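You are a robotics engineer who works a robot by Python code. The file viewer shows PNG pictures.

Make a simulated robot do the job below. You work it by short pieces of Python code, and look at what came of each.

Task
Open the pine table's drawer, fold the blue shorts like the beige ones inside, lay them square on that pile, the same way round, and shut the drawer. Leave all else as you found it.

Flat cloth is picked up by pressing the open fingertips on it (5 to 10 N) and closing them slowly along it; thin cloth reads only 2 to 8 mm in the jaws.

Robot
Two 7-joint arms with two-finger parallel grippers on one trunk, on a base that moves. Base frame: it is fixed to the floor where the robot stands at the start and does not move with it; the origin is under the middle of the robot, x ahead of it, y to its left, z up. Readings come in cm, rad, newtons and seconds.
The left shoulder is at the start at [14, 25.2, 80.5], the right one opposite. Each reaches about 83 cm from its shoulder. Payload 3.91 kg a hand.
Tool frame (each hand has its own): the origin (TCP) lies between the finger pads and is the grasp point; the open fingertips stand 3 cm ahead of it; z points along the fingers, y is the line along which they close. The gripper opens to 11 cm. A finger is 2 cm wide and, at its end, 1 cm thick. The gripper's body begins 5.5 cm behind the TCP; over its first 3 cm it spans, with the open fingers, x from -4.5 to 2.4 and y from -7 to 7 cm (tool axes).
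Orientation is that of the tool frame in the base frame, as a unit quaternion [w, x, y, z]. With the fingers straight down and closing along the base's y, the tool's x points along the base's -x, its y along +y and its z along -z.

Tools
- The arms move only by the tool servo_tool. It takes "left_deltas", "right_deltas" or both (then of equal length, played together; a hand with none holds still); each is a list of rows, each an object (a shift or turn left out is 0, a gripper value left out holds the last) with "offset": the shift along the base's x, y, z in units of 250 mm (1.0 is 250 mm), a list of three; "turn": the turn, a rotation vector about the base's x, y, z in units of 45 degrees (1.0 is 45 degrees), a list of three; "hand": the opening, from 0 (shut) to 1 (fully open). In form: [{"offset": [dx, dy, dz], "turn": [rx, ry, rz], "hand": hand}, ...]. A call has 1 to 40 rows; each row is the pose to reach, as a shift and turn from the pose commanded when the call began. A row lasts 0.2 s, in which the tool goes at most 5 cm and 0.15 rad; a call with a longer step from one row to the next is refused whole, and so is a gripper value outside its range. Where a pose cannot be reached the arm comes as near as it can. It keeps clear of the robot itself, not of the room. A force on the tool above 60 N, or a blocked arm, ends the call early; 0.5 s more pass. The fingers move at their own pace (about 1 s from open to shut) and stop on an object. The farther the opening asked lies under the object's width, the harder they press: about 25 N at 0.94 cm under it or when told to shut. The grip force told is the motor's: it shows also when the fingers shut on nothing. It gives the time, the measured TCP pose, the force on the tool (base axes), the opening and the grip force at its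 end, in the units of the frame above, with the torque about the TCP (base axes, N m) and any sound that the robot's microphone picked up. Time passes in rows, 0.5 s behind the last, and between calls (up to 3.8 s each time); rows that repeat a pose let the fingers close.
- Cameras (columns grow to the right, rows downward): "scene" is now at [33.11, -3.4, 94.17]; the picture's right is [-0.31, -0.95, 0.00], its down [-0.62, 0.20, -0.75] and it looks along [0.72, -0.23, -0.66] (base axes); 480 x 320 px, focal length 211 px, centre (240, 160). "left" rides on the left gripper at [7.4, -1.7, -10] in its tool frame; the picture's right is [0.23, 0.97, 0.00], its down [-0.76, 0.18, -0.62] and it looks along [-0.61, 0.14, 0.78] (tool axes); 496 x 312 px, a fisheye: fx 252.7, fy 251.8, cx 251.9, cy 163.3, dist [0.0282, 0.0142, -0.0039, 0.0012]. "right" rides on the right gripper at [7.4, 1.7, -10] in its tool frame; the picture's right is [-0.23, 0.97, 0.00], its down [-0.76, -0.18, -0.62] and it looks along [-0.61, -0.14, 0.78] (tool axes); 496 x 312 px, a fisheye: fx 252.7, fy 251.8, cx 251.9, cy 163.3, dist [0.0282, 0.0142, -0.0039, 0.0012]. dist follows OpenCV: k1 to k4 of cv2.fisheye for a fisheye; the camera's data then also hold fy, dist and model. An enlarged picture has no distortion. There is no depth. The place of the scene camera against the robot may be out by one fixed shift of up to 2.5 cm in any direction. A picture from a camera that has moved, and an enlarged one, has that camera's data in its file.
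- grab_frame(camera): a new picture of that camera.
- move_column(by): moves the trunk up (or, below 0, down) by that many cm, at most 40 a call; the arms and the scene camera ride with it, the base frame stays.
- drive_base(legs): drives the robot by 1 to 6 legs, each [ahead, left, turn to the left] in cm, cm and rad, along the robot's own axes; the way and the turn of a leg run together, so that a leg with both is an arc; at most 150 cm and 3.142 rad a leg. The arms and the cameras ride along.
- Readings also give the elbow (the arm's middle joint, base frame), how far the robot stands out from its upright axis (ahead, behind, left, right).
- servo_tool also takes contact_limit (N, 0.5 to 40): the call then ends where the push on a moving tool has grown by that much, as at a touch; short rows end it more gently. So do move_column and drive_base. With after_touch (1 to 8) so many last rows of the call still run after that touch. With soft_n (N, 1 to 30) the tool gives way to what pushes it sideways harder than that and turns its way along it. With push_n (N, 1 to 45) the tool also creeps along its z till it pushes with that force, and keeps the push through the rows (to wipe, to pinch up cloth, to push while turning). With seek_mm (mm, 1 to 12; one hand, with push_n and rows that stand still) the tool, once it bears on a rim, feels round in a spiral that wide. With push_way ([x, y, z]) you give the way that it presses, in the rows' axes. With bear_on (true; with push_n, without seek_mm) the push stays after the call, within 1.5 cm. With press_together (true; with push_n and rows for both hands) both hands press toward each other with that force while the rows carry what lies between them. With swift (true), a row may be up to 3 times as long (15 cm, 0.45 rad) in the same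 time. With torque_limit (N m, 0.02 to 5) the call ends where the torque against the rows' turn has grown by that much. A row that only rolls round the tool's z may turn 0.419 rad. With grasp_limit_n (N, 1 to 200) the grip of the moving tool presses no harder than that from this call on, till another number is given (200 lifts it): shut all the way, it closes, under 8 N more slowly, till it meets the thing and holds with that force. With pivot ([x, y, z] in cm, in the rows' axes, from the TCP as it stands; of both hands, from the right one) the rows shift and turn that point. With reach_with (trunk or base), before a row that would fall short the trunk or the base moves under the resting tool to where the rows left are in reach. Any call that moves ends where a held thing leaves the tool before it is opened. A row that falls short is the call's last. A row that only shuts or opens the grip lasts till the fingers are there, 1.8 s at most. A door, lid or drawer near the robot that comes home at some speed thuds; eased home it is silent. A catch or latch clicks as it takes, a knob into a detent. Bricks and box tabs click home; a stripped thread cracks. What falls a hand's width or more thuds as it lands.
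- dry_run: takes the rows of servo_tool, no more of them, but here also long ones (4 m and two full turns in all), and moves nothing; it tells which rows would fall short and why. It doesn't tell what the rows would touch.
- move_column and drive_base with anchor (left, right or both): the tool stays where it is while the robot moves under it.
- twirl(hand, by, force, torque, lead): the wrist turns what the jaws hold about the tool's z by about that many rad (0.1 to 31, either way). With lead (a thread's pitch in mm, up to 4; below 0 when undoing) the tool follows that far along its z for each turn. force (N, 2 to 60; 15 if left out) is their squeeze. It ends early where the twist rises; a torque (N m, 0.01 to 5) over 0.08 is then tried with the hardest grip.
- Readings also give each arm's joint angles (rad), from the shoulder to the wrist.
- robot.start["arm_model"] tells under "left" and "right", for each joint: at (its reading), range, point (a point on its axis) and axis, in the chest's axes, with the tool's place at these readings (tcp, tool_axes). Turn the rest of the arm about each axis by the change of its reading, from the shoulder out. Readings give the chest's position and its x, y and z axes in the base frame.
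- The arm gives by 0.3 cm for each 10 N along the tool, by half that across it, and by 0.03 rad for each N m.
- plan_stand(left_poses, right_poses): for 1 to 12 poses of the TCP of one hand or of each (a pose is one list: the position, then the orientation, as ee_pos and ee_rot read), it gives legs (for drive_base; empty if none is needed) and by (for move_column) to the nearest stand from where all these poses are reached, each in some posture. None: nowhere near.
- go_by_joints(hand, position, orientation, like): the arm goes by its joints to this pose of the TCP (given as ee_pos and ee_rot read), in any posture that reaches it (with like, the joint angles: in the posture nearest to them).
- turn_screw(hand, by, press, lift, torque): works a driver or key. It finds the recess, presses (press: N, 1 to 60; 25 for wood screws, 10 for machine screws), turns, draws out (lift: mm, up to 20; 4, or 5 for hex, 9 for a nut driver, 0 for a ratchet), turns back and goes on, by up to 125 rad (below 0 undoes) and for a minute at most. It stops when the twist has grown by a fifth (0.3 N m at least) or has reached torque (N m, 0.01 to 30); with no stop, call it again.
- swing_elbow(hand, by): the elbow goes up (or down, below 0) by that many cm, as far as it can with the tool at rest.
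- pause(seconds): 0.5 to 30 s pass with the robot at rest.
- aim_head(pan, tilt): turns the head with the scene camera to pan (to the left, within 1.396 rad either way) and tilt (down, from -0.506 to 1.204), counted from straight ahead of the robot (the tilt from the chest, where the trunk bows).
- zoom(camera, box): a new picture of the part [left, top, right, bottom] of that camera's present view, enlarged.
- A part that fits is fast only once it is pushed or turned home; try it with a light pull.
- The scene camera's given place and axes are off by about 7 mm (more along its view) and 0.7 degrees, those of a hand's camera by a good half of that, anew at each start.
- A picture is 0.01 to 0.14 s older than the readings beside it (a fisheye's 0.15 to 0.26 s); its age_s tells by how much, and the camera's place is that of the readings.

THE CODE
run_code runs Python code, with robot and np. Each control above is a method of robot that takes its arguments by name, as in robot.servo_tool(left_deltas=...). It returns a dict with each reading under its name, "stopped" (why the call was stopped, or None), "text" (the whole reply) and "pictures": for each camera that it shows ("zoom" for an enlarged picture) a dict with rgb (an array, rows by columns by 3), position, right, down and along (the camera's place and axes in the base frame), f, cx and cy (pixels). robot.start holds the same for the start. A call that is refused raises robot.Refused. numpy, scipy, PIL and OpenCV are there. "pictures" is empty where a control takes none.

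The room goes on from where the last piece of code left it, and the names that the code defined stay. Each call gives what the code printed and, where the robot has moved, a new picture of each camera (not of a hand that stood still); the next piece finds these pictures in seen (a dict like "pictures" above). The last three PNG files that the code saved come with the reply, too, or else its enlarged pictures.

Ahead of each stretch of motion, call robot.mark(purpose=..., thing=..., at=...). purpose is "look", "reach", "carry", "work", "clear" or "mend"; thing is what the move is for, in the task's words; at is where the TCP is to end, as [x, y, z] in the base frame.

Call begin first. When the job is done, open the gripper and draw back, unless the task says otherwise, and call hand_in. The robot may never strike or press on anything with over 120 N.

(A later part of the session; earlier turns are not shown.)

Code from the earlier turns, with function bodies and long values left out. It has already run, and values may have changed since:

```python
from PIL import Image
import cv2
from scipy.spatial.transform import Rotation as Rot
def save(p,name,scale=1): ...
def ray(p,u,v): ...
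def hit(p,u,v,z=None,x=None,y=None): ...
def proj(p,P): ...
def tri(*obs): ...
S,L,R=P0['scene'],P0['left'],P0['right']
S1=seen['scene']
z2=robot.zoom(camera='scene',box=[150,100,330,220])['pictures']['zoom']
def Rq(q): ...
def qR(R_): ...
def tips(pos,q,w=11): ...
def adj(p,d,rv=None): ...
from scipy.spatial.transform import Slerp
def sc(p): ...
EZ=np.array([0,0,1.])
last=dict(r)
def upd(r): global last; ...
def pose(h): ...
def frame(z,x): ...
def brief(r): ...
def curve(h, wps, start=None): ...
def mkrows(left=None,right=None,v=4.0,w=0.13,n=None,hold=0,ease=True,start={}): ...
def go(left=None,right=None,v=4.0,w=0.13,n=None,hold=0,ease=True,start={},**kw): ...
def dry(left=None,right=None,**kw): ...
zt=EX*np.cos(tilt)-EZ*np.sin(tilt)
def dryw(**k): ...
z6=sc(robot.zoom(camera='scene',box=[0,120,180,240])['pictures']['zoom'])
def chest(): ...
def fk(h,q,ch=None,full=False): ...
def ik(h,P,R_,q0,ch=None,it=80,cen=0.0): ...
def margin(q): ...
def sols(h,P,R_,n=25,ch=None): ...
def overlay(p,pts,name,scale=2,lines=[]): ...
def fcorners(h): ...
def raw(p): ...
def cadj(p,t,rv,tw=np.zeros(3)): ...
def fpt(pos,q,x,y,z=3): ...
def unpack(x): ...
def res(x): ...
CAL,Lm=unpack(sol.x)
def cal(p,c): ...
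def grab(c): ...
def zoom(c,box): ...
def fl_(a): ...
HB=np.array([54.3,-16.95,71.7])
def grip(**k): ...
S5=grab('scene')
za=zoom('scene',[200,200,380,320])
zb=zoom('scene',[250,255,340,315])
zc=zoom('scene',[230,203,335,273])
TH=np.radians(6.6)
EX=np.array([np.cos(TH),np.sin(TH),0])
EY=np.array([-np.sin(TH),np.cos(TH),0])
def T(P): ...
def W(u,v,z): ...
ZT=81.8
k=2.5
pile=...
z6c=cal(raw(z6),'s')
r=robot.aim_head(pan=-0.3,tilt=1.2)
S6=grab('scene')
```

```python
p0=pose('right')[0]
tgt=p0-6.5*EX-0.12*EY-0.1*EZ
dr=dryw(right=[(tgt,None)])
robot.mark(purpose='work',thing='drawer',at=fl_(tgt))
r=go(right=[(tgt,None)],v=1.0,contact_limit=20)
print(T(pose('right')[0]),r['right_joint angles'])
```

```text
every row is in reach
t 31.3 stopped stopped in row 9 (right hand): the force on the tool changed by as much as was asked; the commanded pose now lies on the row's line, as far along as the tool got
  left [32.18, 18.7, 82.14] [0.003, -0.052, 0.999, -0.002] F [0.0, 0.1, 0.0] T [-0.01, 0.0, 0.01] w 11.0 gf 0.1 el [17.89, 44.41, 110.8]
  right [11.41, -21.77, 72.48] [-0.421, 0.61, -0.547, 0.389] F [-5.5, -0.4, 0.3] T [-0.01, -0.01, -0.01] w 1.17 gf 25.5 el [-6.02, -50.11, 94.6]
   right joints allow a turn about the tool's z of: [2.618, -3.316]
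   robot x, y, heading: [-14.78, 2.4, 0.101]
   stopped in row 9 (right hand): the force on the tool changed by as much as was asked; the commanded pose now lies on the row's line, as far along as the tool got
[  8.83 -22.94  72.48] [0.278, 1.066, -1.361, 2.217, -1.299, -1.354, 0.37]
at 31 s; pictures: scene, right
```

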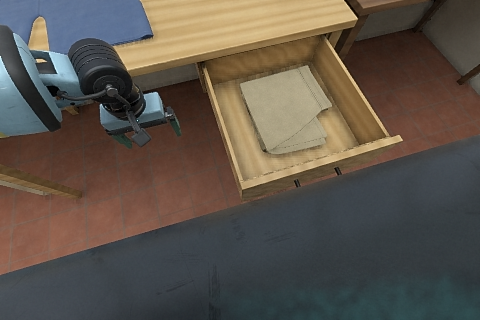

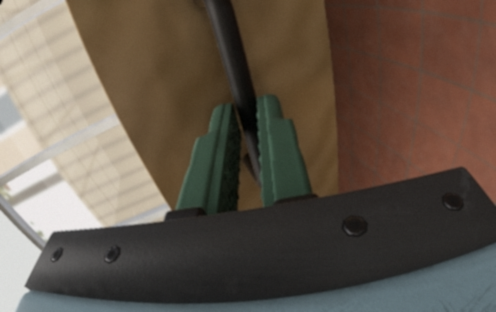

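```python
S7=grab('scene');zp1=zoom('scene',[222,55,372,155]);save(zp1,'zp1.png',2.5)
def base():
    x,y,h=last['robot x, y, heading'];return np.array([x,y,0.]),h
def B(x,y,z):
    b,h=base();return b+Rot.from_rotvec([0,0,h]).apply([x,y,z])
p0=pose('right')[0];pl,Rl=pose('left')
Rdown=frame(-EZ,-EY)
a=np.radians(25);Rl2=frame(EX*np.sin(a)-EZ*np.cos(a),-EX)
wr=[(p0-4.0*zt,None,0.42),(B(17,-32,88),frame(EX*0.6-EZ*0.8,-EY),None),(B(22,-39,99),Rdown,0.5)]
wl=[(pl+[0,0,2],None,None),(B(46,26,94),None,None),(B(46,38,101),Rl2,0.5)]
d=dryw(right=wr,left=wl)
```

```text
right hand would fall short: row 2, 3 (row 2: joint 4 at its end (1 is at the shoulder); short by 10.6 cm and 0.401 rad; the last pose is in reach with the trunk moved by -15.0 cm; with reach_with the robot looks for a place from which the rows are in reach)
at 31 s; pictures: scene, zp1.png
```

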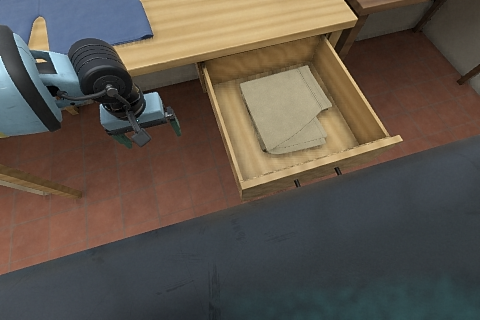

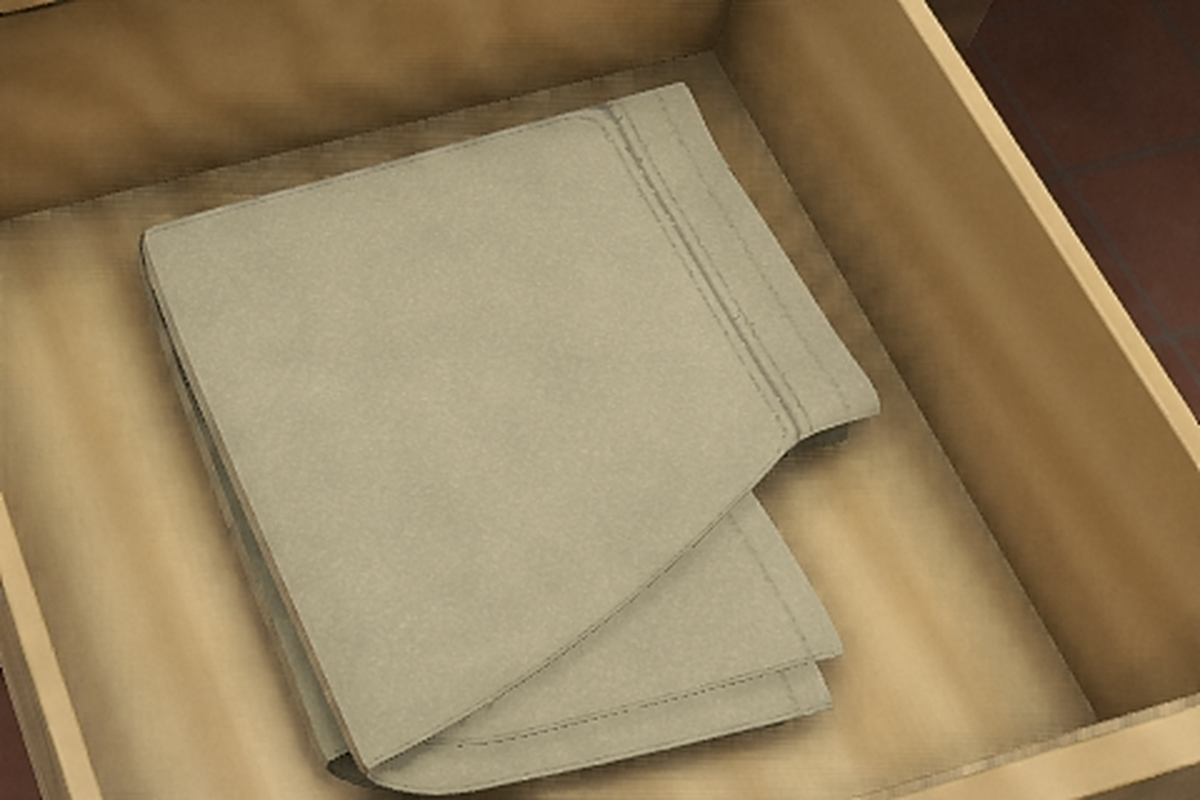

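```python
wr=[(p0-3.0*zt,None,0.42),(B(24,-30,84),frame(EX*0.8-EZ*0.6,-EY),None),(B(36,-42,99),Rdown,0.5)]
wl=[(pl+[0,0,2],None,None),(B(46,26,94),None,None),(B(46,38,101),Rl2,0.5)]
d=dryw(right=wr,left=wl)
def simpath(h,wps,q0=None,ch=None,n=8,verbose=True):
    q=np.array(q0 if q0 is not None else last[h+'_joint angles']);p,M=fk(h,q,ch);R0=Rot.from_matrix(M)
    for w in wps:
        p1=p if w[0] is None else np.array(w[0]);R1_=R0 if w[1] is None else w[1]
        for t in np.linspace(0,1,n+1)[1:]:
            q,e,a=ik(h,p+(p1-p)*t,Slerp([0,1],Rot.concatenate([R0,R1_]))(t),q,ch,it=15)
        if verbose: print(h,q,'err',round(e,2),round(a,3),'margin',round(margin(q),2),'elbow',T(fk(h,q,ch,True)[2][3]))
        p,R0=p1,R1_
    return q
simpath('right',wr);simpath('left',wl)
print(last['chest position'],last['chest axes'])
```

```text
right hand would fall short: row 2, 3 (row 2: joint 4 at its end (1 is at the shoulder); short by 5.9 cm and 0.14 rad; another posture of the arm reaches the last pose; with reach_with the robot looks for a place from which the rows are in reach)
right [ 0.22  1.09 -1.4   2.25 -1.37 -1.41  0.37] err 0.0 0.0 margin 0.26 elbow [-12.71 -49.41  95.31]
right [ 0.32  1.6  -1.29  2.48 -0.84 -1.31  0.27] err 11.93 0.307 margin 0.03 elbow [ -8.15 -54.74 110.83]
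right [ 0.31  2.54 -0.3   2.21 -0.77  0.72  1.75] err 0.63 0.034 margin 0.03 elbow [ -1.11 -41.14 138.96]
left [ 2.04  0.51 -1.85  1.77 -1.64  1.28 -1.87] err 0.0 0.0 margin 0.71 elbow [ 22.83  42.38 111.84]
left [ 2.24  0.96 -1.81  2.   -1.5   1.44 -2.11] err 0.0 0.0 margin 0.51 elbow [ 13.79  54.29 116.47]
left [ 2.38  1.41 -1.75  2.19 -1.76  1.35 -2.32] err 0.0 0.0 margin 0.32 elbow [  0.65  61.26 115.2 ]
[-10.19, 2.67, 113.9] [[0.8831, 0.0926, -0.4599], [-0.1043, 0.9945, 0.0], [0.4573, 0.048, 0.888]]
at 31 s; pictures: scene
```

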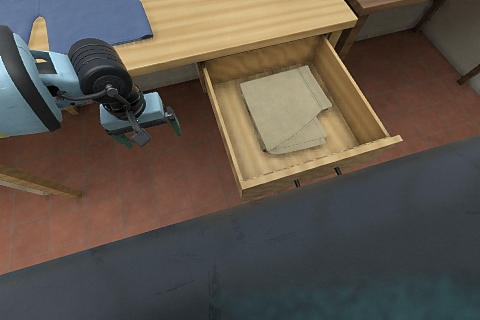

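```python
def chest_at(u,v,hd,z=114):
    # hd: heading against the table's axes
    bow=np.interp(z,[82,114,126],[0.804,0.477,0.355]);cx=np.interp(z,[82,114,126],[12.6,4.75,1.8])
    Rz=Rot.from_rotvec([0,0,TH+hd]);return W(u,v,0)+Rz.apply([cx,0,z]),(Rz*Rot.from_rotvec([0,bow,0])).as_matrix()
def armpts(h,q,ch):
    P,M,pts,_=fk(h,q,ch,True);o=[]
    for a,b,r_ in ((pts[1],pts[3],5.5),(pts[3],pts[5],5.5),(pts[5],P-9*M[:,2],5.5)):
        o+=[np.r_[a+(b-a)*t,r_] for t in np.linspace(0,1,8)]
    o+=[np.r_[P+M@[7.4,0,-10.5],3],np.r_[P+M@[-1,4,-8],3.5],np.r_[P+M@[-1,-4,-8],3.5]]
    return np.array(o)
def clear2(A,B_): return float((np.linalg.norm(A[:,None,:3]-B_[None,:,:3],axis=2)-A[:,None,3]-B_[None,:,3]).min())
def clearchest(A,ch):
    c,C=ch;Q=(A[6:,:3]-c)@C
    d=np.linalg.norm(np.maximum(np.abs(Q-[0,0,-15])-[14,16,24],0),axis=1)-A[6:,3]
    hd=np.linalg.norm(Q-[3,0,22],axis=1)-12-A[6:,3]
    return float(min(d.min(),hd.min()))
def family(h,P,R_,ch,q0):
    q,e,a=ik(h,P,R_,q0,ch,it=40,cen=0.3);q,e,a=ik(h,P,R_,q,ch,it=15)
    return q,e+30*a
def ori(fwd,side,yaw=0,cam=1):
    # fingers down, leaning: fwd>0 tips point to +u, side>0 tips point to +v (applied after), closing along v turned by yaw
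    R0=frame(-EZ,-cam*EX)
    return Rot.from_rotvec(EX*np.radians(side))*Rot.from_rotvec(EZ*np.radians(yaw))*Rot.from_rotvec(-EY*np.radians(fwd))*R0
def tcp(tip,R_): return np.array(tip)-3*R_.as_matrix()[:,2]
qL0=[2.0,0.5,-1.3,1.0,-1.2,1.0,-1.5];qR0=[1.8,0.3,-1.5,1.5,1.5,-1.2,1.2]
print([ (q,round(margin(q),2)) for q in sols('right',tcp(W(68.5,68.5,82),ori(0,0)),ori(0,0),ch=chest_at(38,62,0))])
print([ (q,round(margin(q),2)) for q in sols('left',tcp(W(112,59,82),ori(40,0)),ori(40,0),ch=chest_at(38,62,0))])
print([ (q,round(margin(q),2)) for q in sols('right',tcp(W(68.5,12,83),ori(0,50)),ori(0,50),ch=chest_at(38,28,-0.3))])
print([ (q,round(margin(q),2)) for q in sols('left',tcp(W(111,24,83),ori(40,30)),ori(40,30),ch=chest_at(38,28,-0.3))])
```

```text
[(array([ 1.91,  0.02, -1.75,  1.96,  1.38, -1.46,  1.96]), 0.42), (array([ 1.98,  0.  , -1.8 ,  1.96, -1.72,  1.38, -1.16]), 0.4)]
[(array([ 1.71, -0.13, -1.37,  0.72,  0.58, -1.05,  1.03]), 0.27), (array([ 1.89, -0.14, -1.85,  0.72, -2.15,  0.91, -1.95]), 0.26)]
[(array([ 1.13,  0.85, -1.02,  2.14, -1.5 ,  1.09, -2.48]), 0.38), (array([ 1.07,  0.82, -0.94,  2.14,  1.61, -1.15,  0.67]), 0.38)]
[(array([ 1.98,  0.09, -2.02,  1.01, -2.22,  1.4 , -1.89]), 0.49), (array([ 1.75,  0.14, -1.54,  1.01,  0.49, -1.57,  1.06]), 0.44), (array([ 1.4 , -0.02, -0.75,  1.01, -0.27, -1.62,  0.64]), 0.38), (array([ 1.28, -0.21, -0.33,  1.01,  2.45,  1.51, -2.71]), 0.19)]
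at 31 s; pictures: none, as the robot has not moved
```

```python
def evalst(u,v,hd,z,Fl,Nr,ql,qr):
    ch=chest_at(u,v,hd,z)
    q1,e1=family('left',*Fl,ch,ql);q2,e2=family('right',*Nr,ch,qr)
    A,B_=armpts('left',q1,ch),armpts('right',q2,ch)
    return dict(e=round(e1+e2,1),ml=round(margin(q1),2),mr=round(margin(q2),2),j4l=round(q1[3],2),aa=round(clear2(A,B_),1),cl=round(clearchest(A,ch),1),cr=round(clearchest(B_,ch),1)),q1,q2
qL0=[1.89,-0.1,-1.85,0.72,-2.15,0.91,-1.95];qR0=[1.91,0.02,-1.75,1.96,1.38,-1.46,1.96]
def PP(u,v,z,R_): return tcp(W(u,v,z),R_),R_
for z in (108,114,120):
  for u in (34,38):
    for hd in (0,-0.2,-0.4):
      for v in (58,64,70):
        o,q1,q2=evalst(u,v,hd,z,PP(112,59,82,ori(40,0)),PP(69,68.5,82,ori(0,0)),qL0,qR0)
        if o['e']<0.5: print(z,u,hd,v,o)
```

```text
108 34 0 58 {'e': np.float64(0.0), 'ml': 0.36, 'mr': 0.32, 'j4l': np.float64(0.78), 'aa': 0.2, 'cl': 9.5, 'cr': 7.5}
108 34 0 64 {'e': np.float64(0.0), 'ml': 0.07, 'mr': 0.5, 'j4l': np.float64(0.35), 'aa': -3.1, 'cl': 6.6, 'cr': 7.5}
108 34 -0.2 58 {'e': np.float64(0.0), 'ml': 0.67, 'mr': 0.11, 'j4l': np.float64(1.2), 'aa': 3.4, 'cl': 15.7, 'cr': 5.0}
108 34 -0.2 64 {'e': np.float64(0.0), 'ml': 0.57, 'mr': 0.29, 'j4l': np.float64(1.01), 'aa': 5.0, 'cl': 12.6, 'cr': 6.0}
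108 34 -0.2 70 {'e': np.float64(0.0), 'ml': 0.35, 'mr': 0.47, 'j4l': np.float64(0.73), 'aa': 4.9, 'cl': 9.4, 'cr': 7.1}
108 34 -0.4 64 {'e': np.float64(0.0), 'ml': 0.61, 'mr': 0.08, 'j4l': np.float64(1.35), 'aa': 5.9, 'cl': 18.9, 'cr': 3.6}
108 34 -0.4 70 {'e': np.float64(0.0), 'ml': 0.67, 'mr': 0.26, 'j4l': np.float64(1.17), 'aa': 8.3, 'cl': 15.7, 'cr': 5.5}
108 38 0 58 {'e': np.float64(0.0), 'ml': 0.48, 'mr': 0.29, 'j4l': np.float64(1.09), 'aa': 3.5, 'cl': 11.0, 'cr': 3.8}
108 38 0 64 {'e': np.float64(0.0), 'ml': 0.28, 'mr': 0.44, 'j4l': np.float64(0.87), 'aa': 4.7, 'cl': 8.4, 'cr': 3.8}
108 38 -0.2 58 {'e': np.float64(0.0), 'ml': 0.61, 'mr': 0.1, 'j4l': np.float64(1.41), 'aa': 4.3, 'cl': 16.8, 'cr': 1.5}
108 38 -0.2 64 {'e': np.float64(0.0), 'ml': 0.65, 'mr': 0.27, 'j4l': np.float64(1.25), 'aa': 7.0, 'cl': 13.8, 'cr': 2.5}
108 38 -0.2 70 {'e': np.float64(0.0), 'ml': 0.45, 'mr': 0.43, 'j4l': np.float64(1.03), 'aa': 8.8, 'cl': 10.7, 'cr': 3.6}
108 38 -0.4 64 {'e': np.float64(0.0), 'ml': 0.57, 'mr': 0.09, 'j4l': np.float64(1.54), 'aa': 6.3, 'cl': 19.7, 'cr': 0.2}
108 38 -0.4 70 {'e': np.float64(0.0), 'ml': 0.62, 'mr': 0.27, 'j4l': np.float64(1.36), 'aa': 9.6, 'cl': 16.5, 'cr': 2.2}
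114 34 0 58 {'e': np.float64(0.0), 'ml': 0.21, 'mr': 0.33, 'j4l': np.float64(0.42), 'aa': -4.4, 'cl': 9.1, 'cr': 10.1}
114 34 -0.2 58 {'e': np.float64(0.0), 'ml': 0.65, 'mr': 0.12, 'j4l': np.float64(1.02), 'aa': 2.9, 'cl': 15.1, 'cr': 8.2}
114 34 -0.2 64 {'e': np.float64(0.0), 'ml': 0.48, 'mr': 0.3, 'j4l': np.float64(0.8), 'aa': 3.4, 'cl': 12.2, 'cr': 9.7}
114 34 -0.2 70 {'e': np.float64(0.1), 'ml': 0.12, 'mr': 0.47, 'j4l': np.float64(0.19), 'aa': -2.9, 'cl': 8.5, 'cr': 11.6}
114 34 -0.4 64 {'e': np.float64(0.0), 'ml': 0.57, 'mr': 0.09, 'j4l': np.float64(1.2), 'aa': 6.2, 'cl': 18.2, 'cr': 8.0}
114 34 -0.4 70 {'e': np.float64(0.0), 'ml': 0.64, 'mr': 0.27, 'j4l': np.float64(0.98), 'aa': 7.6, 'cl': 15.1, 'cr': 9.4}
114 38 0 58 {'e': np.float64(0.0), 'ml': 0.4, 'mr': 0.31, 'j4l': np.float64(0.9), 'aa': 2.6, 'cl': 11.0, 'cr': 8.2}
114 38 0 64 {'e': np.float64(0.0), 'ml': 0.18, 'mr': 0.48, 'j4l': np.float64(0.6), 'aa': 1.6, 'cl': 8.7, 'cr': 8.2}
114 38 -0.2 58 {'e': np.float64(0.0), 'ml': 0.55, 'mr': 0.12, 'j4l': np.float64(1.26), 'aa': 4.8, 'cl': 16.4, 'cr': 6.0}
114 38 -0.2 64 {'e': np.float64(0.0), 'ml': 0.58, 'mr': 0.29, 'j4l': np.float64(1.08), 'aa': 6.8, 'cl': 13.4, 'cr': 7.0}
114 38 -0.2 70 {'e': np.float64(0.0), 'ml': 0.37, 'mr': 0.47, 'j4l': np.float64(0.82), 'aa': 7.2, 'cl': 10.6, 'cr': 8.1}
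114 38 -0.4 64 {'e': np.float64(0.0), 'ml': 0.51, 'mr': 0.11, 'j4l': np.float64(1.4), 'aa': 7.3, 'cl': 19.1, 'cr': 4.7}
114 38 -0.4 70 {'e': np.float64(0.0), 'ml': 0.58, 'mr': 0.28, 'j4l': np.float64(1.21), 'aa': 9.9, 'cl': 16.0, 'cr': 6.8}
120 34 -0.2 58 {'e': np.float64(0.0), 'ml': 0.55, 'mr': 0.13, 'j4l': np.float64(0.74), 'aa': 1.5, 'cl': 14.1, 'cr': 9.3}
120 34 -0.2 64 {'e': np.float64(0.0), 'ml': 0.15, 'mr': 0.31, 'j4l': np.float64(0.19), 'aa': -4.0, 'cl': 10.1, 'cr': 11.1}
120 34 -0.4 64 {'e': np.float64(0.0), 'ml': 0.57, 'mr': 0.11, 'j4l': np.float64(0.97), 'aa': 6.2, 'cl': 17.2, 'cr': 9.1}
120 34 -0.4 70 {'e': np.float64(0.0), 'ml': 0.54, 'mr': 0.28, 'j4l': np.float64(0.68), 'aa': 5.1, 'cl': 14.0, 'cr': 10.7}
120 38 0 58 {'e': np.float64(0.0), 'ml': 0.26, 'mr': 0.33, 'j4l': np.float64(0.55), 'aa': -0.5, 'cl': 10.5, 'cr': 11.3}
120 38 -0.2 58 {'e': np.float64(0.0), 'ml': 0.53, 'mr': 0.14, 'j4l': np.float64(1.05), 'aa': 5.2, 'cl': 15.8, 'cr': 9.2}
120 38 -0.2 64 {'e': np.float64(0.0), 'ml': 0.47, 'mr': 0.31, 'j4l': np.float64(0.83), 'aa': 5.7, 'cl': 13.0, 'cr': 10.2}
120 38 -0.2 70 {'e': np.float64(0.0), 'ml': 0.18, 'mr': 0.49, 'j4l': np.float64(0.36), 'aa': 1.3, 'cl': 9.7, 'cr': 11.3}
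120 38 -0.4 64 {'e': np.float64(0.0), 'ml': 0.47, 'mr': 0.14, 'j4l': np.float64(1.2), 'aa': 8.5, 'cl': 18.3, 'cr': 8.2}
120 38 -0.4 70 {'e': np.float64(0.0), 'ml': 0.56, 'mr': 0.31, 'j4l': np.float64(0.99), 'aa': 9.7, 'cl': 15.4, 'cr': 10.3}
at 31 s; pictures: none, as the robot has not moved
```

```python
def calh(p,c,hd):
    t,rv,tw=CAL['s'];return cadj(p,t,rv,Rot.from_rotvec([0,0,hd]).apply(tw))
print('left leg foot',T(hit(calh(S1,'s',0),111,256,z=0)),T(hit(cal(L,'l'),435,76,z=0)),T(hit(S6,203/2.5,488/2.5,z=0)))
print('table left far corner',T(hit(calh(z2,'s',0),120,29,z=ZT)))
wr=[(p0-3.0*zt,None,0.42),(B(24,-42,80),frame(EX*0.85-EZ*0.5,-EY),None),(B(33,-52,89),frame(EX*0.5-EZ*0.85,-EY),None),(B(42,-46,96),Rdown,0.5)]
a=np.radians(40);Rl2=ori(40,0,yaw=15)
wl=[(pl+[0,0,1],None,None),(B(50,20,87),None,None),(B(56,25,94),None,None),(B(62,32,98),Rl2,0.5)]
simpath('right',wr);simpath('left',wl)
d=dry(right=wr,left=wl)
```

```text
left leg foot [57.89 85.26 -0.  ] [58.46 84.88  0.  ] [58.95 84.05  0.  ]
table left far corner [125.22  90.31  81.8 ]
right [ 0.22  1.09 -1.4   2.25 -1.37 -1.41  0.37] err 0.0 0.0 margin 0.26 elbow [-12.71 -49.41  95.31]
right [ 0.26  1.75 -1.33  2.4  -1.19 -1.16  0.84] err 0.0 0.0 margin 0.11 elbow [ -7.33 -54.68 115.77]
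right [ 0.37  2.32 -0.91  2.27 -0.77 -0.16  1.19] err 0.0 0.0 margin 0.24 elbow [ -4.46 -47.47 133.51]
right [ 0.07  2.54 -0.25  1.94 -0.67  0.72  1.59] err 0.05 0.002 margin 0.03 elbow [  4.89 -41.09 136.53]
left [ 2.02  0.5  -1.86  1.76 -1.66  1.27 -1.87] err 0.0 0.0 margin 0.7 elbow [ 22.86  42.24 111.31]
left [ 2.1   0.72 -1.85  1.8  -1.59  1.32 -2.06] err 0.02 0.0 margin 0.69 elbow [ 19.37  48.48 113.57]
left [ 2.2   0.73 -1.79  1.57 -1.46  1.45 -2.33] err 0.0 0.0 margin 0.56 elbow [ 18.95  48.79 116.3 ]
left [ 2.26  0.92 -1.86  1.82 -2.16  1.18 -1.81] err 0.0 0.0 margin 0.7 elbow [ 14.55  53.58 116.75]
17 rows: every row is in reach
at 31 s; pictures: scene
```

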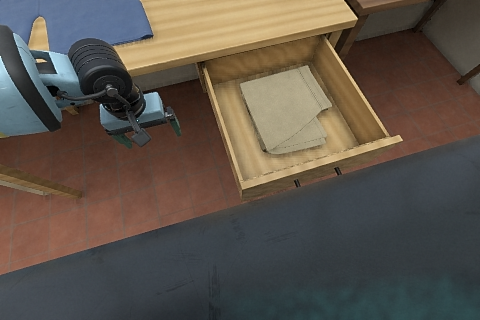

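```python
PR=B(42,-44,96)
qa=simpath('right',[(p0-3.0*zt,None),(p0-3.0*zt+[0,-6,10],None)])
for q in sols('right',PR,Rdown,n=40):
    print(q,round(margin(q),2),T(fk('right',q,full=True)[2][3]))
def jpath(h,qa,qb,n=9):
    for t in np.linspace(0,1,n):
        P,M,pts,_=fk(h,qa+(qb-qa)*t,full=True);print('  ',T(P),T(M[:,2]),T(pts[3]))
for q0 in ([1.6,1.5,-1.6,2.0,-1.3,1.3,-1.5],[1.6,1.5,-1.6,2.0,1.5,-1.3,1.5]):
    qb,e,a=ik('right',PR,Rdown,q0);print(qb,e);jpath('right',qa,qb)
```

```text
right [ 0.22  1.09 -1.4   2.25 -1.37 -1.41  0.37] err 0.0 0.0 margin 0.26 elbow [-12.71 -49.41  95.31]
right [ 0.15  1.48 -1.42  2.48 -1.42 -1.48  0.47] err 2.46 0.074 margin 0.03 elbow [-10.14 -54.25 107.16]
[ 0.01  1.93  0.32  1.98  1.8  -1.29 -1.07] 0.53 [ -0.45 -52.34 122.83]
[ 0.09  2.07  0.14  1.98 -1.23  1.14  2.03] 0.5 [  0.31 -50.51 126.92]
[ 1.87  1.42 -1.32  1.98  1.58 -1.66 -1.02] 0.35 [ -0.7  -53.92 112.34]
[ 1.82  1.42 -1.26  1.98 -1.57  1.66  2.12] 0.34 [ -0.69 -53.91 112.1 ]
[ 2.64 -0.3   2.16  1.98 -2.   -1.03 -2.97] 0.03 [ 19.75 -14.34 129.7 ]
[ 1.89  1.42 -1.33  1.98 -1.56  1.65 -2.97] 0.10933272129601294
   [  5.01 -30.53  81.83] [ 0.94 -0.03 -0.34] [-10.14 -54.25 107.16]
   [ 10.08 -25.68  80.39] [ 0.91  0.28 -0.32] [ -8.85 -54.21 106.73]
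   [ 13.99 -22.15  79.56] [ 0.78  0.53 -0.34] [ -7.44 -54.18 106.6 ]
   [ 17.2  -20.6   79.09] [ 0.6   0.68 -0.42] [ -5.98 -54.15 106.79]
   [ 20.19 -21.35  79.2 ] [ 0.43  0.7  -0.57] [ -4.56 -54.11 107.31]
   [ 23.1  -24.29  80.49] [ 0.28  0.62 -0.73] [ -3.24 -54.07 108.17]
   [ 25.66 -28.95  83.58] [ 0.18  0.45 -0.88] [ -2.11 -54.03 109.34]
   [ 27.19 -34.61  88.8 ] [ 0.09  0.23 -0.97] [ -1.24 -53.98 110.78]
   [ 26.94 -40.4   96.  ] [ 0. -0. -1.] [ -0.7  -53.92 112.42]
[ 1.91  1.42 -1.36  1.98  1.58 -1.65 -1.02] 0.0003133908367154384
   [  5.01 -30.53  81.83] [ 0.94 -0.03 -0.34] [-10.14 -54.25 107.16]
   [  9.56 -36.02  78.81] [ 0.88 -0.26 -0.4 ] [ -8.84 -54.21 106.73]
   [ 13.61 -41.27  77.49] [ 0.76 -0.48 -0.45] [ -7.42 -54.18 106.61]
   [ 16.91 -45.55  77.56] [ 0.59 -0.63 -0.5 ] [ -5.96 -54.15 106.81]
   [ 19.52 -48.24  78.73] [ 0.39 -0.71 -0.59] [ -4.53 -54.11 107.35]
   [ 21.71 -48.97  80.86] [ 0.21 -0.67 -0.71] [ -3.22 -54.07 108.23]
   [ 23.75 -47.68  84.16] [ 0.07 -0.53 -0.84] [ -2.1  -54.03 109.41]
   [ 25.65 -44.66  89.06] [ 0.01 -0.3  -0.96] [ -1.24 -53.98 110.87]
   [ 26.96 -40.51  96.  ] [ 0. -0. -1.] [ -0.72 -53.93 112.52]
at 31 s; pictures: none, as the robot has not moved
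```

```python
wr=[(p0-0.3*zt,None,0.25),(p0-3.0*zt,None,0.42),(B(24,-42,81),None,None),(B(27,-52,91),None,0.5)]
wl=[(pl+[0,0,0.5],None,None),(pl+[1,0,2],None,None),(B(54,24,92),None,None),(B(62,32,98),Rl2,0.5)]
qa=simpath('right',wr)
qb,e,a=ik('right',PR,Rdown,[1.9,1.42,-1.36,1.98,1.58,-1.65,-1.02]);jpath('right',qa,qb)
d=dry(right=wr,left=wl)
if 'every row' in d['text']:
    robot.mark(purpose='clear',thing='drawer handle',at=fl_(PR))
    r=robot.servo_tool(right_deltas=[{'hand':0.3}]);upd(r)
    wr=[(p0-3.0*zt,None,0.42),(B(24,-42,81),None,None),(B(27,-52,91),None,0.5)]
    wl=[(pl+[1,0,2],None,None),(B(54,24,92),None,None),(B(62,32,98),Rl2,0.5)]
    r=go(right=wr,left=wl);print(r['right_joint angles'],r['left_joint angles'])
    jpath('right',np.array(r['right_joint angles']),qb)
```

```text
right [ 0.27  1.07 -1.36  2.22 -1.31 -1.36  0.37] err 0.0 0.0 margin 0.29 elbow [-11.81 -49.12  94.66]
right [ 0.22  1.09 -1.4   2.25 -1.37 -1.41  0.37] err 0.0 0.0 margin 0.26 elbow [-12.71 -49.41  95.31]
right [ 0.23  1.67 -1.35  2.35 -1.34 -1.34  0.86] err 0.0 0.0 margin 0.17 elbow [ -7.9  -54.8  113.33]
right [ 0.27  2.15 -1.36  2.33 -1.39 -1.28  1.36] err 0.0 0.0 margin 0.18 elbow [ -4.77 -50.92 128.22]
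   [ 11.85 -48.29  91.  ] [ 0.94 -0.02 -0.34] [ -4.77 -50.92 128.22]
   [ 14.59 -54.82  92.19] [ 0.91 -0.37 -0.19] [ -7.96 -52.19 125.94]
   [ 15.51 -59.99  92.45] [ 0.75 -0.65 -0.13] [-10.05 -53.22 123.01]
   [ 15.76 -62.93  91.39] [ 0.51 -0.84 -0.19] [-10.9  -54.   119.81]
   [ 16.51 -63.09  89.47] [ 0.29 -0.89 -0.36] [-10.52 -54.52 116.76]
   [ 18.43 -60.39  87.82] [ 0.13 -0.8  -0.59] [ -9.05 -54.78 114.23]
   [ 21.43 -55.19  87.77] [ 0.05 -0.6  -0.8 ] [ -6.7  -54.77 112.53]
   [ 24.69 -48.23  90.38] [ 0.02 -0.31 -0.95] [ -3.8  -54.48 111.92]
   [ 26.96 -40.51  96.  ] [ 0. -0. -1.] [ -0.72 -53.93 112.51]
14 rows: every row is in reach
t 36.1 stopped None
  left [43.69, 40.49, 98.06] [0.336, -0.175, 0.923, 0.063] F [-0.3, 0.3, -0.8] T [-0.01, -0.1, -0.03] w 5.42 gf 0.0 el [8.32, 54.99, 116.58]
  right [17.53, -46.59, 90.99] [-0.418, 0.612, -0.548, 0.387] F [0.2, -0.2, 0.0] T [0.02, 0.01, 0.04] w 5.37 gf 0.1 el [1.1, -51.1, 128.3]
   left joints allow a turn about the tool's z of: [1.222, -5.585]
   right joints allow a turn about the tool's z of: [1.571, -4.363]
   robot x, y, heading: [-14.74, 2.4, 0.101]
[0.279, 2.15, -1.358, 2.334, -1.379, -1.264, 1.353] [2.248, 0.927, -1.845, 1.819, -2.161, 1.187, -1.819]
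   [ 12.04 -48.3   90.93] [ 0.94 -0.02 -0.35] [ -4.82 -50.9  128.3 ]
   [ 14.78 -54.78  92.13] [ 0.91 -0.37 -0.2 ] [ -7.99 -52.18 125.98]
   [ 15.72 -59.92  92.41] [ 0.75 -0.65 -0.14] [-10.06 -53.22 123.03]
   [ 15.98 -62.84  91.36] [ 0.52 -0.83 -0.2 ] [-10.89 -54.01 119.83]
   [ 16.73 -63.    89.47] [ 0.29 -0.88 -0.36] [-10.5  -54.53 116.77]
   [ 18.63 -60.31  87.83] [ 0.13 -0.8  -0.59] [ -9.01 -54.79 114.23]
   [ 21.59 -55.12  87.8 ] [ 0.05 -0.59 -0.8 ] [ -6.65 -54.78 112.53]
   [ 24.79 -48.19  90.39] [ 0.02 -0.31 -0.95] [ -3.74 -54.5  111.91]
   [ 27.02 -40.5   95.98] [-0.  0. -1.] [ -0.66 -53.94 112.49]
at 36 s; pictures: scene, right, left
```

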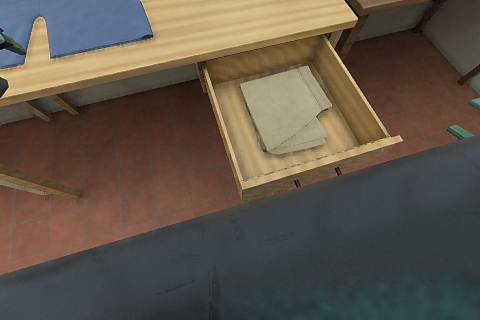

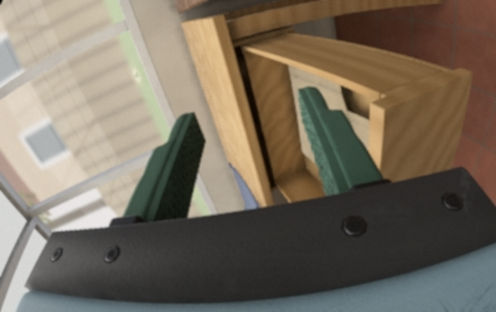

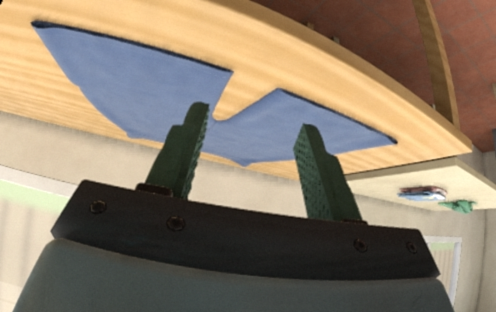

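```python
R2=cal(seen['right'],'r');L2=cal(seen['left'],'l')
robot.mark(purpose='reach',thing='blue shorts',at=fl_(PR))
r=robot.go_by_joints(hand='right',position=fl_(PR),orientation=qR(Rdown),like=[float(a) for a in qb]);brief(r);print(r['right_joint angles'])
R3=grab('right');save(R3,'r3.png',2.5)
```

```text
t 41.1 stopped None
  left [43.67, 40.48, 97.98] [0.335, -0.175, 0.924, 0.063] F [-0.2, 0.1, -1.0] T [0.02, -0.1, 0.0] w 5.42 gf 0.0 el [8.32, 54.99, 116.58]
  right [31.42, -37.2, 95.98] [-0.001, 0.746, -0.666, -0.003] F [0.3, 0.1, 0.1] T [-0.01, 0.05, 0.01] w 5.37 gf 0.1 el [5.5, -53.7, 112.49]
   robot x, y, heading: [-14.74, 2.4, 0.101]
[1.892, 1.422, -1.337, 1.979, 1.587, -1.651, -1.023]
at 41 s; pictures: scene, right, r3.png
```

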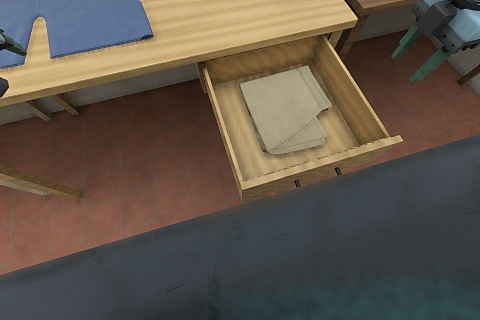

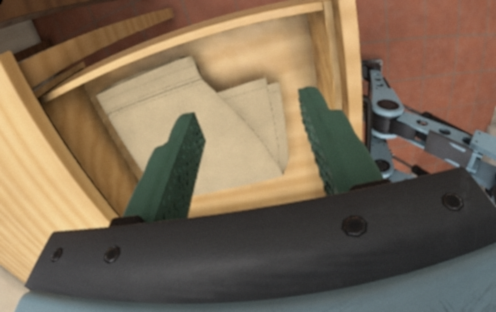

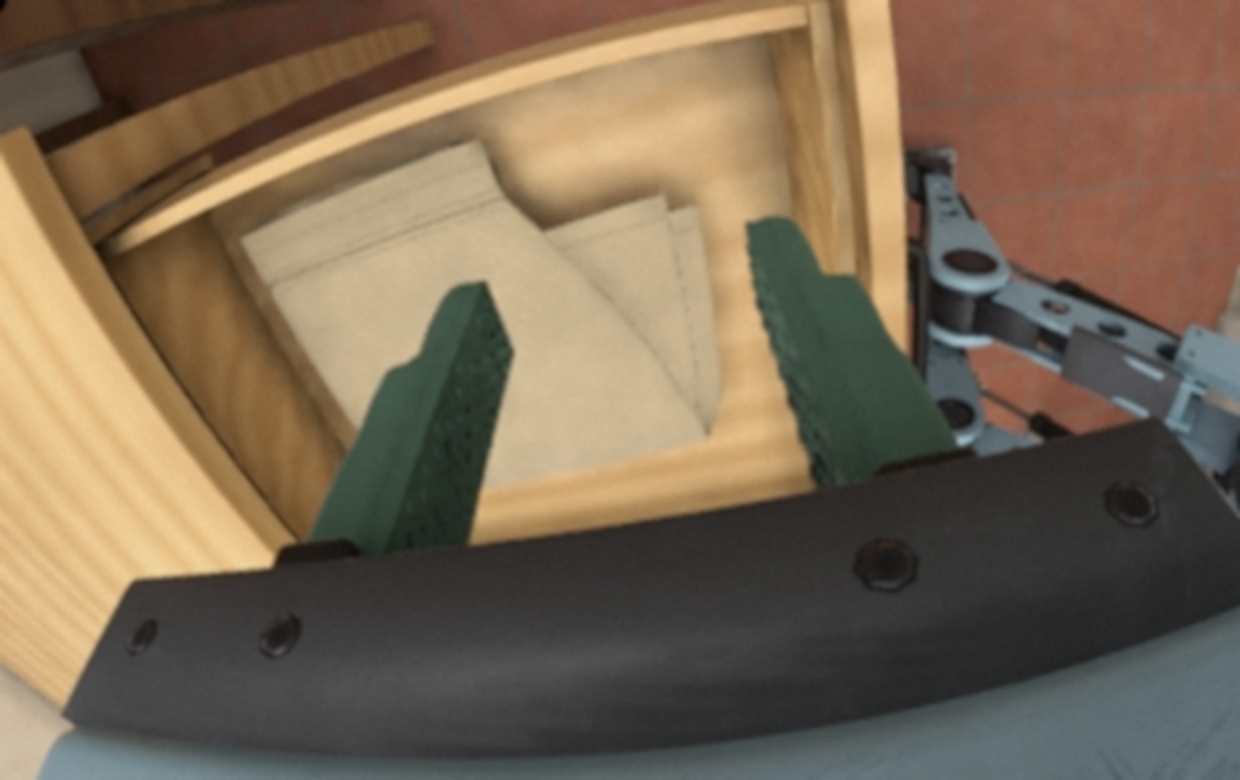

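```python
def rel(P):
    b,h=base();return Rot.from_rotvec([0,0,-h]).apply(P-b)
k=2.5
print('foot',[rel(hit(R3,u/k,v/k,z=z)) for u,v,z in ((950,152,0),(950,152,8),(912,152,0),(912,152,8),(915,245,10))])
for nm,(u,v) in {'kneeR':(970,262),'kneeL':(955,412),'kneeRfront':(930,265),'hip':(1215,350),'thigh':(1100,340)}.items():
    print(nm,[rel(hit(R3,u/k,v/k,z=z)) for z in (30,40,50,60,70)])
zl=zoom('right',[350,45,496,195]);save(zl,'zl.png',2)
for nm,a_,b_ in (('backright',(685,83),(242,238)),('waistfront',(880,408),(480,141)),('hem1',(843,655),(665,195)),('hem2',(832,706),(697,207)),('frontleft',(368,770),(708,435)),('notch',(797,440),(503,197))):
    P,e=tri((zp1,a_[0]/k,a_[1]/k),(R3,b_[0]/k,b_[1]/k));print(nm,T(P),e)
P,e=tri((zp1,715/k,50/k),(R3,208/k,212/k));print('floor corner',T(P),e)
```

```text
foot [array([ -9.94, -12.3 ,   0.  ]), array([ -6.09, -15.19,   8.  ]), array([ -2.43, -13.1 ,   0.  ]), array([  0.84, -15.93,   8.  ]), array([ 1.15,  0.23, 10.  ])]
kneeR [array([ 0.74, -6.5 , 30.  ]), array([  6.05, -12.34,  40.  ]), array([ 11.36, -18.18,  50.  ]), array([ 16.66, -24.02,  60.  ]), array([ 21.97, -29.86,  70.  ])]
kneeL [array([ 0.44, 21.65, 30.  ]), array([ 5.79, 12.04, 40.  ]), array([11.13,  2.43, 50.  ]), array([16.48, -7.18, 60.  ]), array([ 21.83, -16.79,  70.  ])]
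kneeRfront [array([ 7.07, -6.95, 30.  ]), array([ 11.53, -12.73,  40.  ]), array([ 15.99, -18.51,  50.  ]), array([ 20.45, -24.29,  60.  ]), array([ 24.91, -30.07,  70.  ])]
hip [array([-57.76,  19.25,  30.  ]), array([-44.62,   9.96,  40.  ]), array([-31.48,   0.67,  50.  ]), array([-18.34,  -8.61,  60.  ]), array([ -5.21, -17.9 ,  70.  ])]
thigh [array([-26.54,  11.77,  30.  ]), array([-17.58,   3.48,  40.  ]), array([-8.63, -4.8 , 50.  ]), array([  0.33, -13.09,  60.  ]), array([  9.29, -21.38,  70.  ])]
backright [ 54.05 -38.76  68.72] [0.05, 0.05]
waistfront [ 35.92 -39.47  68.45] [0.12, 0.12]
hem1 [ 26.24 -33.3   68.01] [0.11, 0.11]
hem2 [ 24.46 -32.04  67.82] [0.09, 0.09]
frontleft [ 26.82 -14.    68.51] [0.14, 0.14]
notch [ 35.69 -35.69  68.24] [0.04, 0.04]
floor corner [ 56.07 -41.32  68.12] [0.02, 0.02]
at 41 s; pictures: zl.png
```

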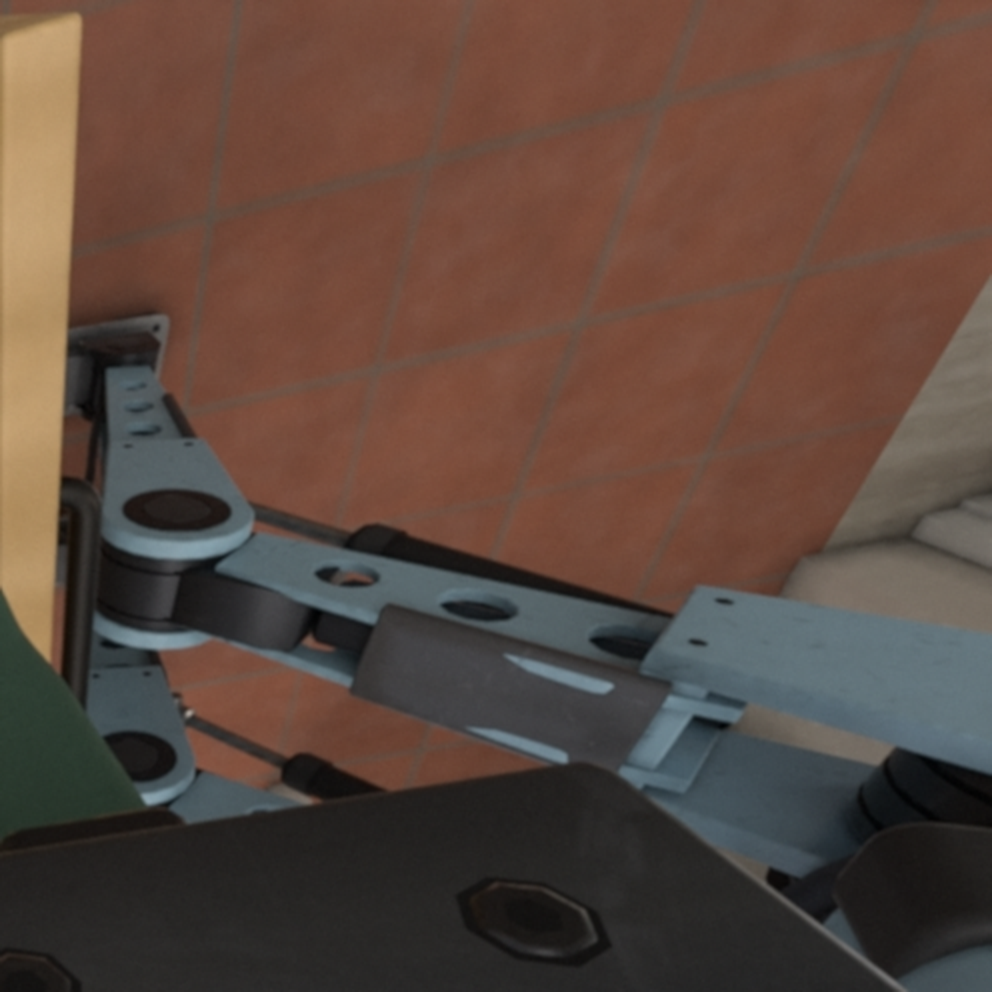

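```python
def topview(p,z,u0,u1,v0,v1,name=None,px=16,grid=5,marks=[]):
    us=u1-(np.arange(int((u1-u0)*px))+0.5)/px;vs=v1-(np.arange(int((v1-v0)*px))+0.5)/px
    U,V=np.meshgrid(us,vs,indexing='ij');Pw=U[...,None]*EX+V[...,None]*EY+z*EZ-np.array(p['position'])
    X,Y,Z=Pw@p['right'],Pw@p['down'],Pw@p['along']
    if p.get('model')=='fisheye':
        r_=np.hypot(X,Y);th=np.arctan2(r_,Z);k=p['dist'];td=th*(1+k[0]*th**2+k[1]*th**4+k[2]*th**6+k[3]*th**8)
        mx,my=p['cx']+p['f']*td*X/r_,p['cy']+p['fy']*td*Y/r_
    else:
        Z=np.maximum(Z,1e-3);mx,my=p['cx']+p['f']*X/Z,p['cy']+p['f']*Y/Z
    im=cv2.remap(np.asarray(p['rgb']).astype(np.uint8),(mx-0.5).astype(np.float32),(my-0.5).astype(np.float32),cv2.INTER_CUBIC)
    if grid:
        ov=im.copy()
        for u in np.arange(np.ceil(u0/grid)*grid,u1,grid):
            y=int((u1-u)*px);cv2.line(ov,(0,y),(im.shape[1],y),(255,255,255),1);cv2.putText(im,str(int(u)),(2,y-2),0,0.45,(255,0,0),1);cv2.putText(ov,str(int(u)),(2,y-2),0,0.45,(255,0,0),1)
        for v in np.arange(np.ceil(v0/grid)*grid,v1,grid):
            x=int((v1-v)*px);cv2.line(ov,(x,0),(x,im.shape[0]),(255,255,255),1);cv2.putText(im,str(int(v)),(x+2,12),0,0.45,(255,0,0),1);cv2.putText(ov,str(int(v)),(x+2,12),0,0.45,(255,0,0),1)
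        im=cv2.addWeighted(ov,0.3,im,0.7,0)
    for u,v in marks: cv2.circle(im,(int((v1-v)*px),int((u1-u)*px)),3,(255,0,0),-1)
    if name: Image.fromarray(im).save(name)
    return im
topview(zp1,68.5,18,60,-46,-2,'pile.png',px=20)
def leg_to(u,v,hd):
    b,h=base();d=Rot.from_rotvec([0,0,-h]).apply(W(u,v,0)-b);th=TH+hd-h
    d=Rot.from_rotvec([0,0,-th/2]).apply(d)/np.sinc(th/2/np.pi)
    return [float(d[0]),float(d[1]),float(th)]
def where():
    b,h=base();print('base',T(b)[:2],round(h-TH,3),'L',T(pose('left')[0]),'R',T(pose('right')[0]),last['left_joint angles'],last['right_joint angles'])
print('hem corners',[T(hit(L2,u,v,z=ZT+0.5)) for u,v in ((31,22),(233,72),(279,89),(397,142))])
robot.mark(purpose='reach',thing='blue shorts',at=fl_(W(68.8,11,96)))
r=robot.drive_base(legs=[leg_to(38,63,-0.25)]);brief(r);where()
```

```text
hem corners [array([67.03,  8.58, 82.3 ]), array([66.08, 38.  , 82.3 ]), array([66.04, 45.26, 82.3 ]), array([66.05, 74.36, 82.3 ])]
t 51.6 stopped stopped in leg 1: the robot was blocked (the scanner: something stands in the base's way); the commanded pose is now the measured one
  left [93.51, 92.28, 97.95] [0.34, -0.073, 0.937, 0.026] F [0.0, 0.2, -0.9] T [-0.01, -0.08, 0.0] w 5.42 gf 0.0 el [62.09, 114.09, 116.61]
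  right [64.71, 19.17, 95.98] [0.001, -0.668, 0.744, 0.002] F [0.3, -0.3, 0.1] T [0.03, 0.05, 0.01] w 5.37 gf 0.1 el [35.79, 8.7, 112.51]
   robot x, y, heading: [28.31, 67.74, -0.115]
   stops so far: 1
   stopped in leg 1: the robot was blocked (the scanner: something stands in the base's way); the commanded pose is now the measured one
base [35.91 64.04] -0.23 L [103.5   80.92  97.95] R [66.48 11.61 95.98] [2.246, 0.925, -1.845, 1.817, -2.161, 1.187, -1.82] [1.89, 1.421, -1.335, 1.981, 1.585, -1.651, -1.021]
at 52 s; pictures: scene, right, left, pile.png
```

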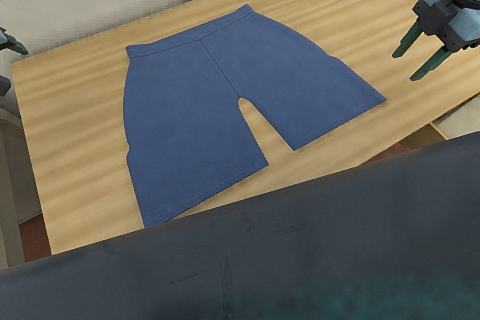

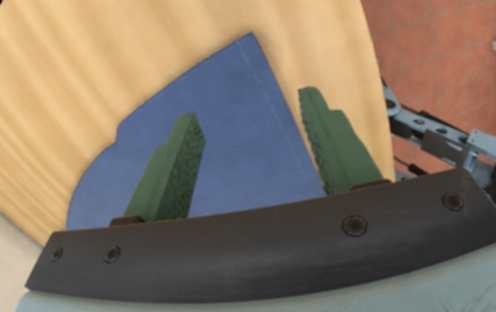

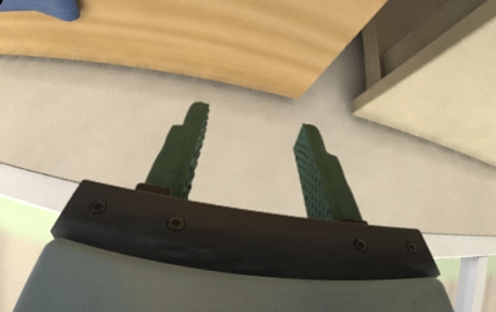

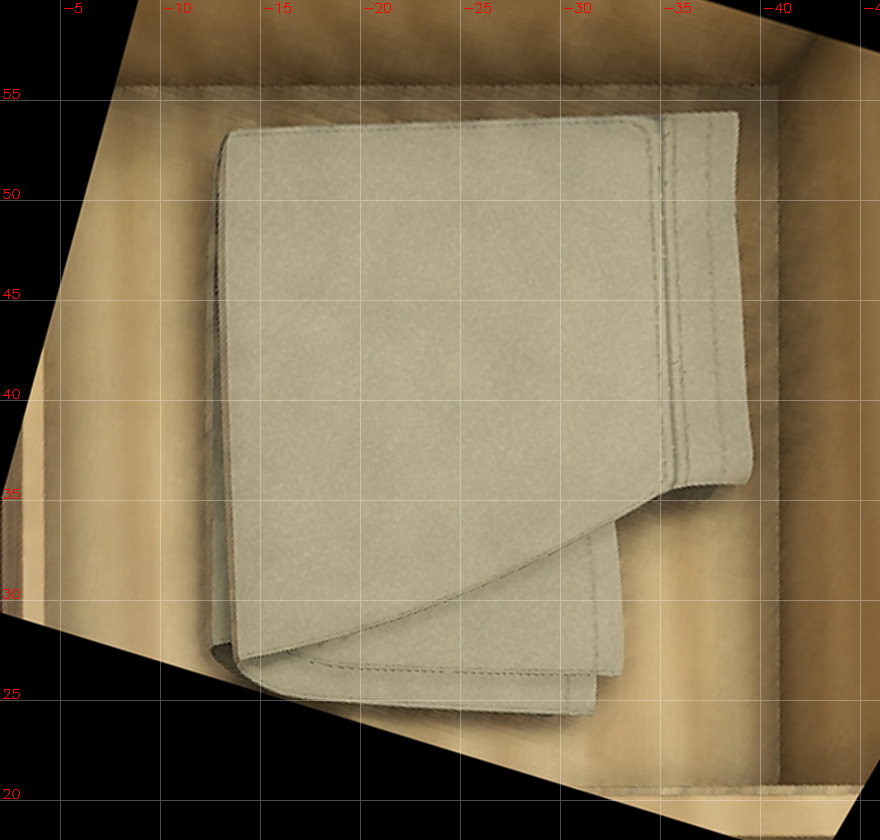

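```python
S8=grab('scene');zs=zoom('scene',[70,0,415,230])
topview(zs,ZT+0.5,58,122,2,82,'top.png',px=14)
z9=zoom('scene',[110,120,260,240]);save(z9,'z9.png',2)
z10=zoom('scene',[110,0,270,100]);save(z10,'z10.png',2)
R4=grab('right');L4=grab('left')
P,e=tri((S8,386.5,99.5),(R4,252,32));print('hemRout',T(P),e)
print('table edge',T(hit(S8,361,164,z=ZT)),T(hit(S8,480,91,z=ZT)),'left end',T(hit(S8,11,64,z=ZT)),T(hit(S8,51,255,z=ZT)))
P,e=tri((S8,11,64),(L4,298,99));print('far left corner',T(P),e)
```

```text
hemRout [65.13  9.32 82.67] [0.06, 0.06]
table edge [55.28 25.88 81.8 ] [ 55.43 -14.78  81.8 ] left end [124.28  88.85  81.8 ] [70.23 89.31 81.8 ]
far left corner [133.71  93.37  76.53] [0.67, 0.67]
at 52 s; pictures: top.png, z9.png, z10.png
```

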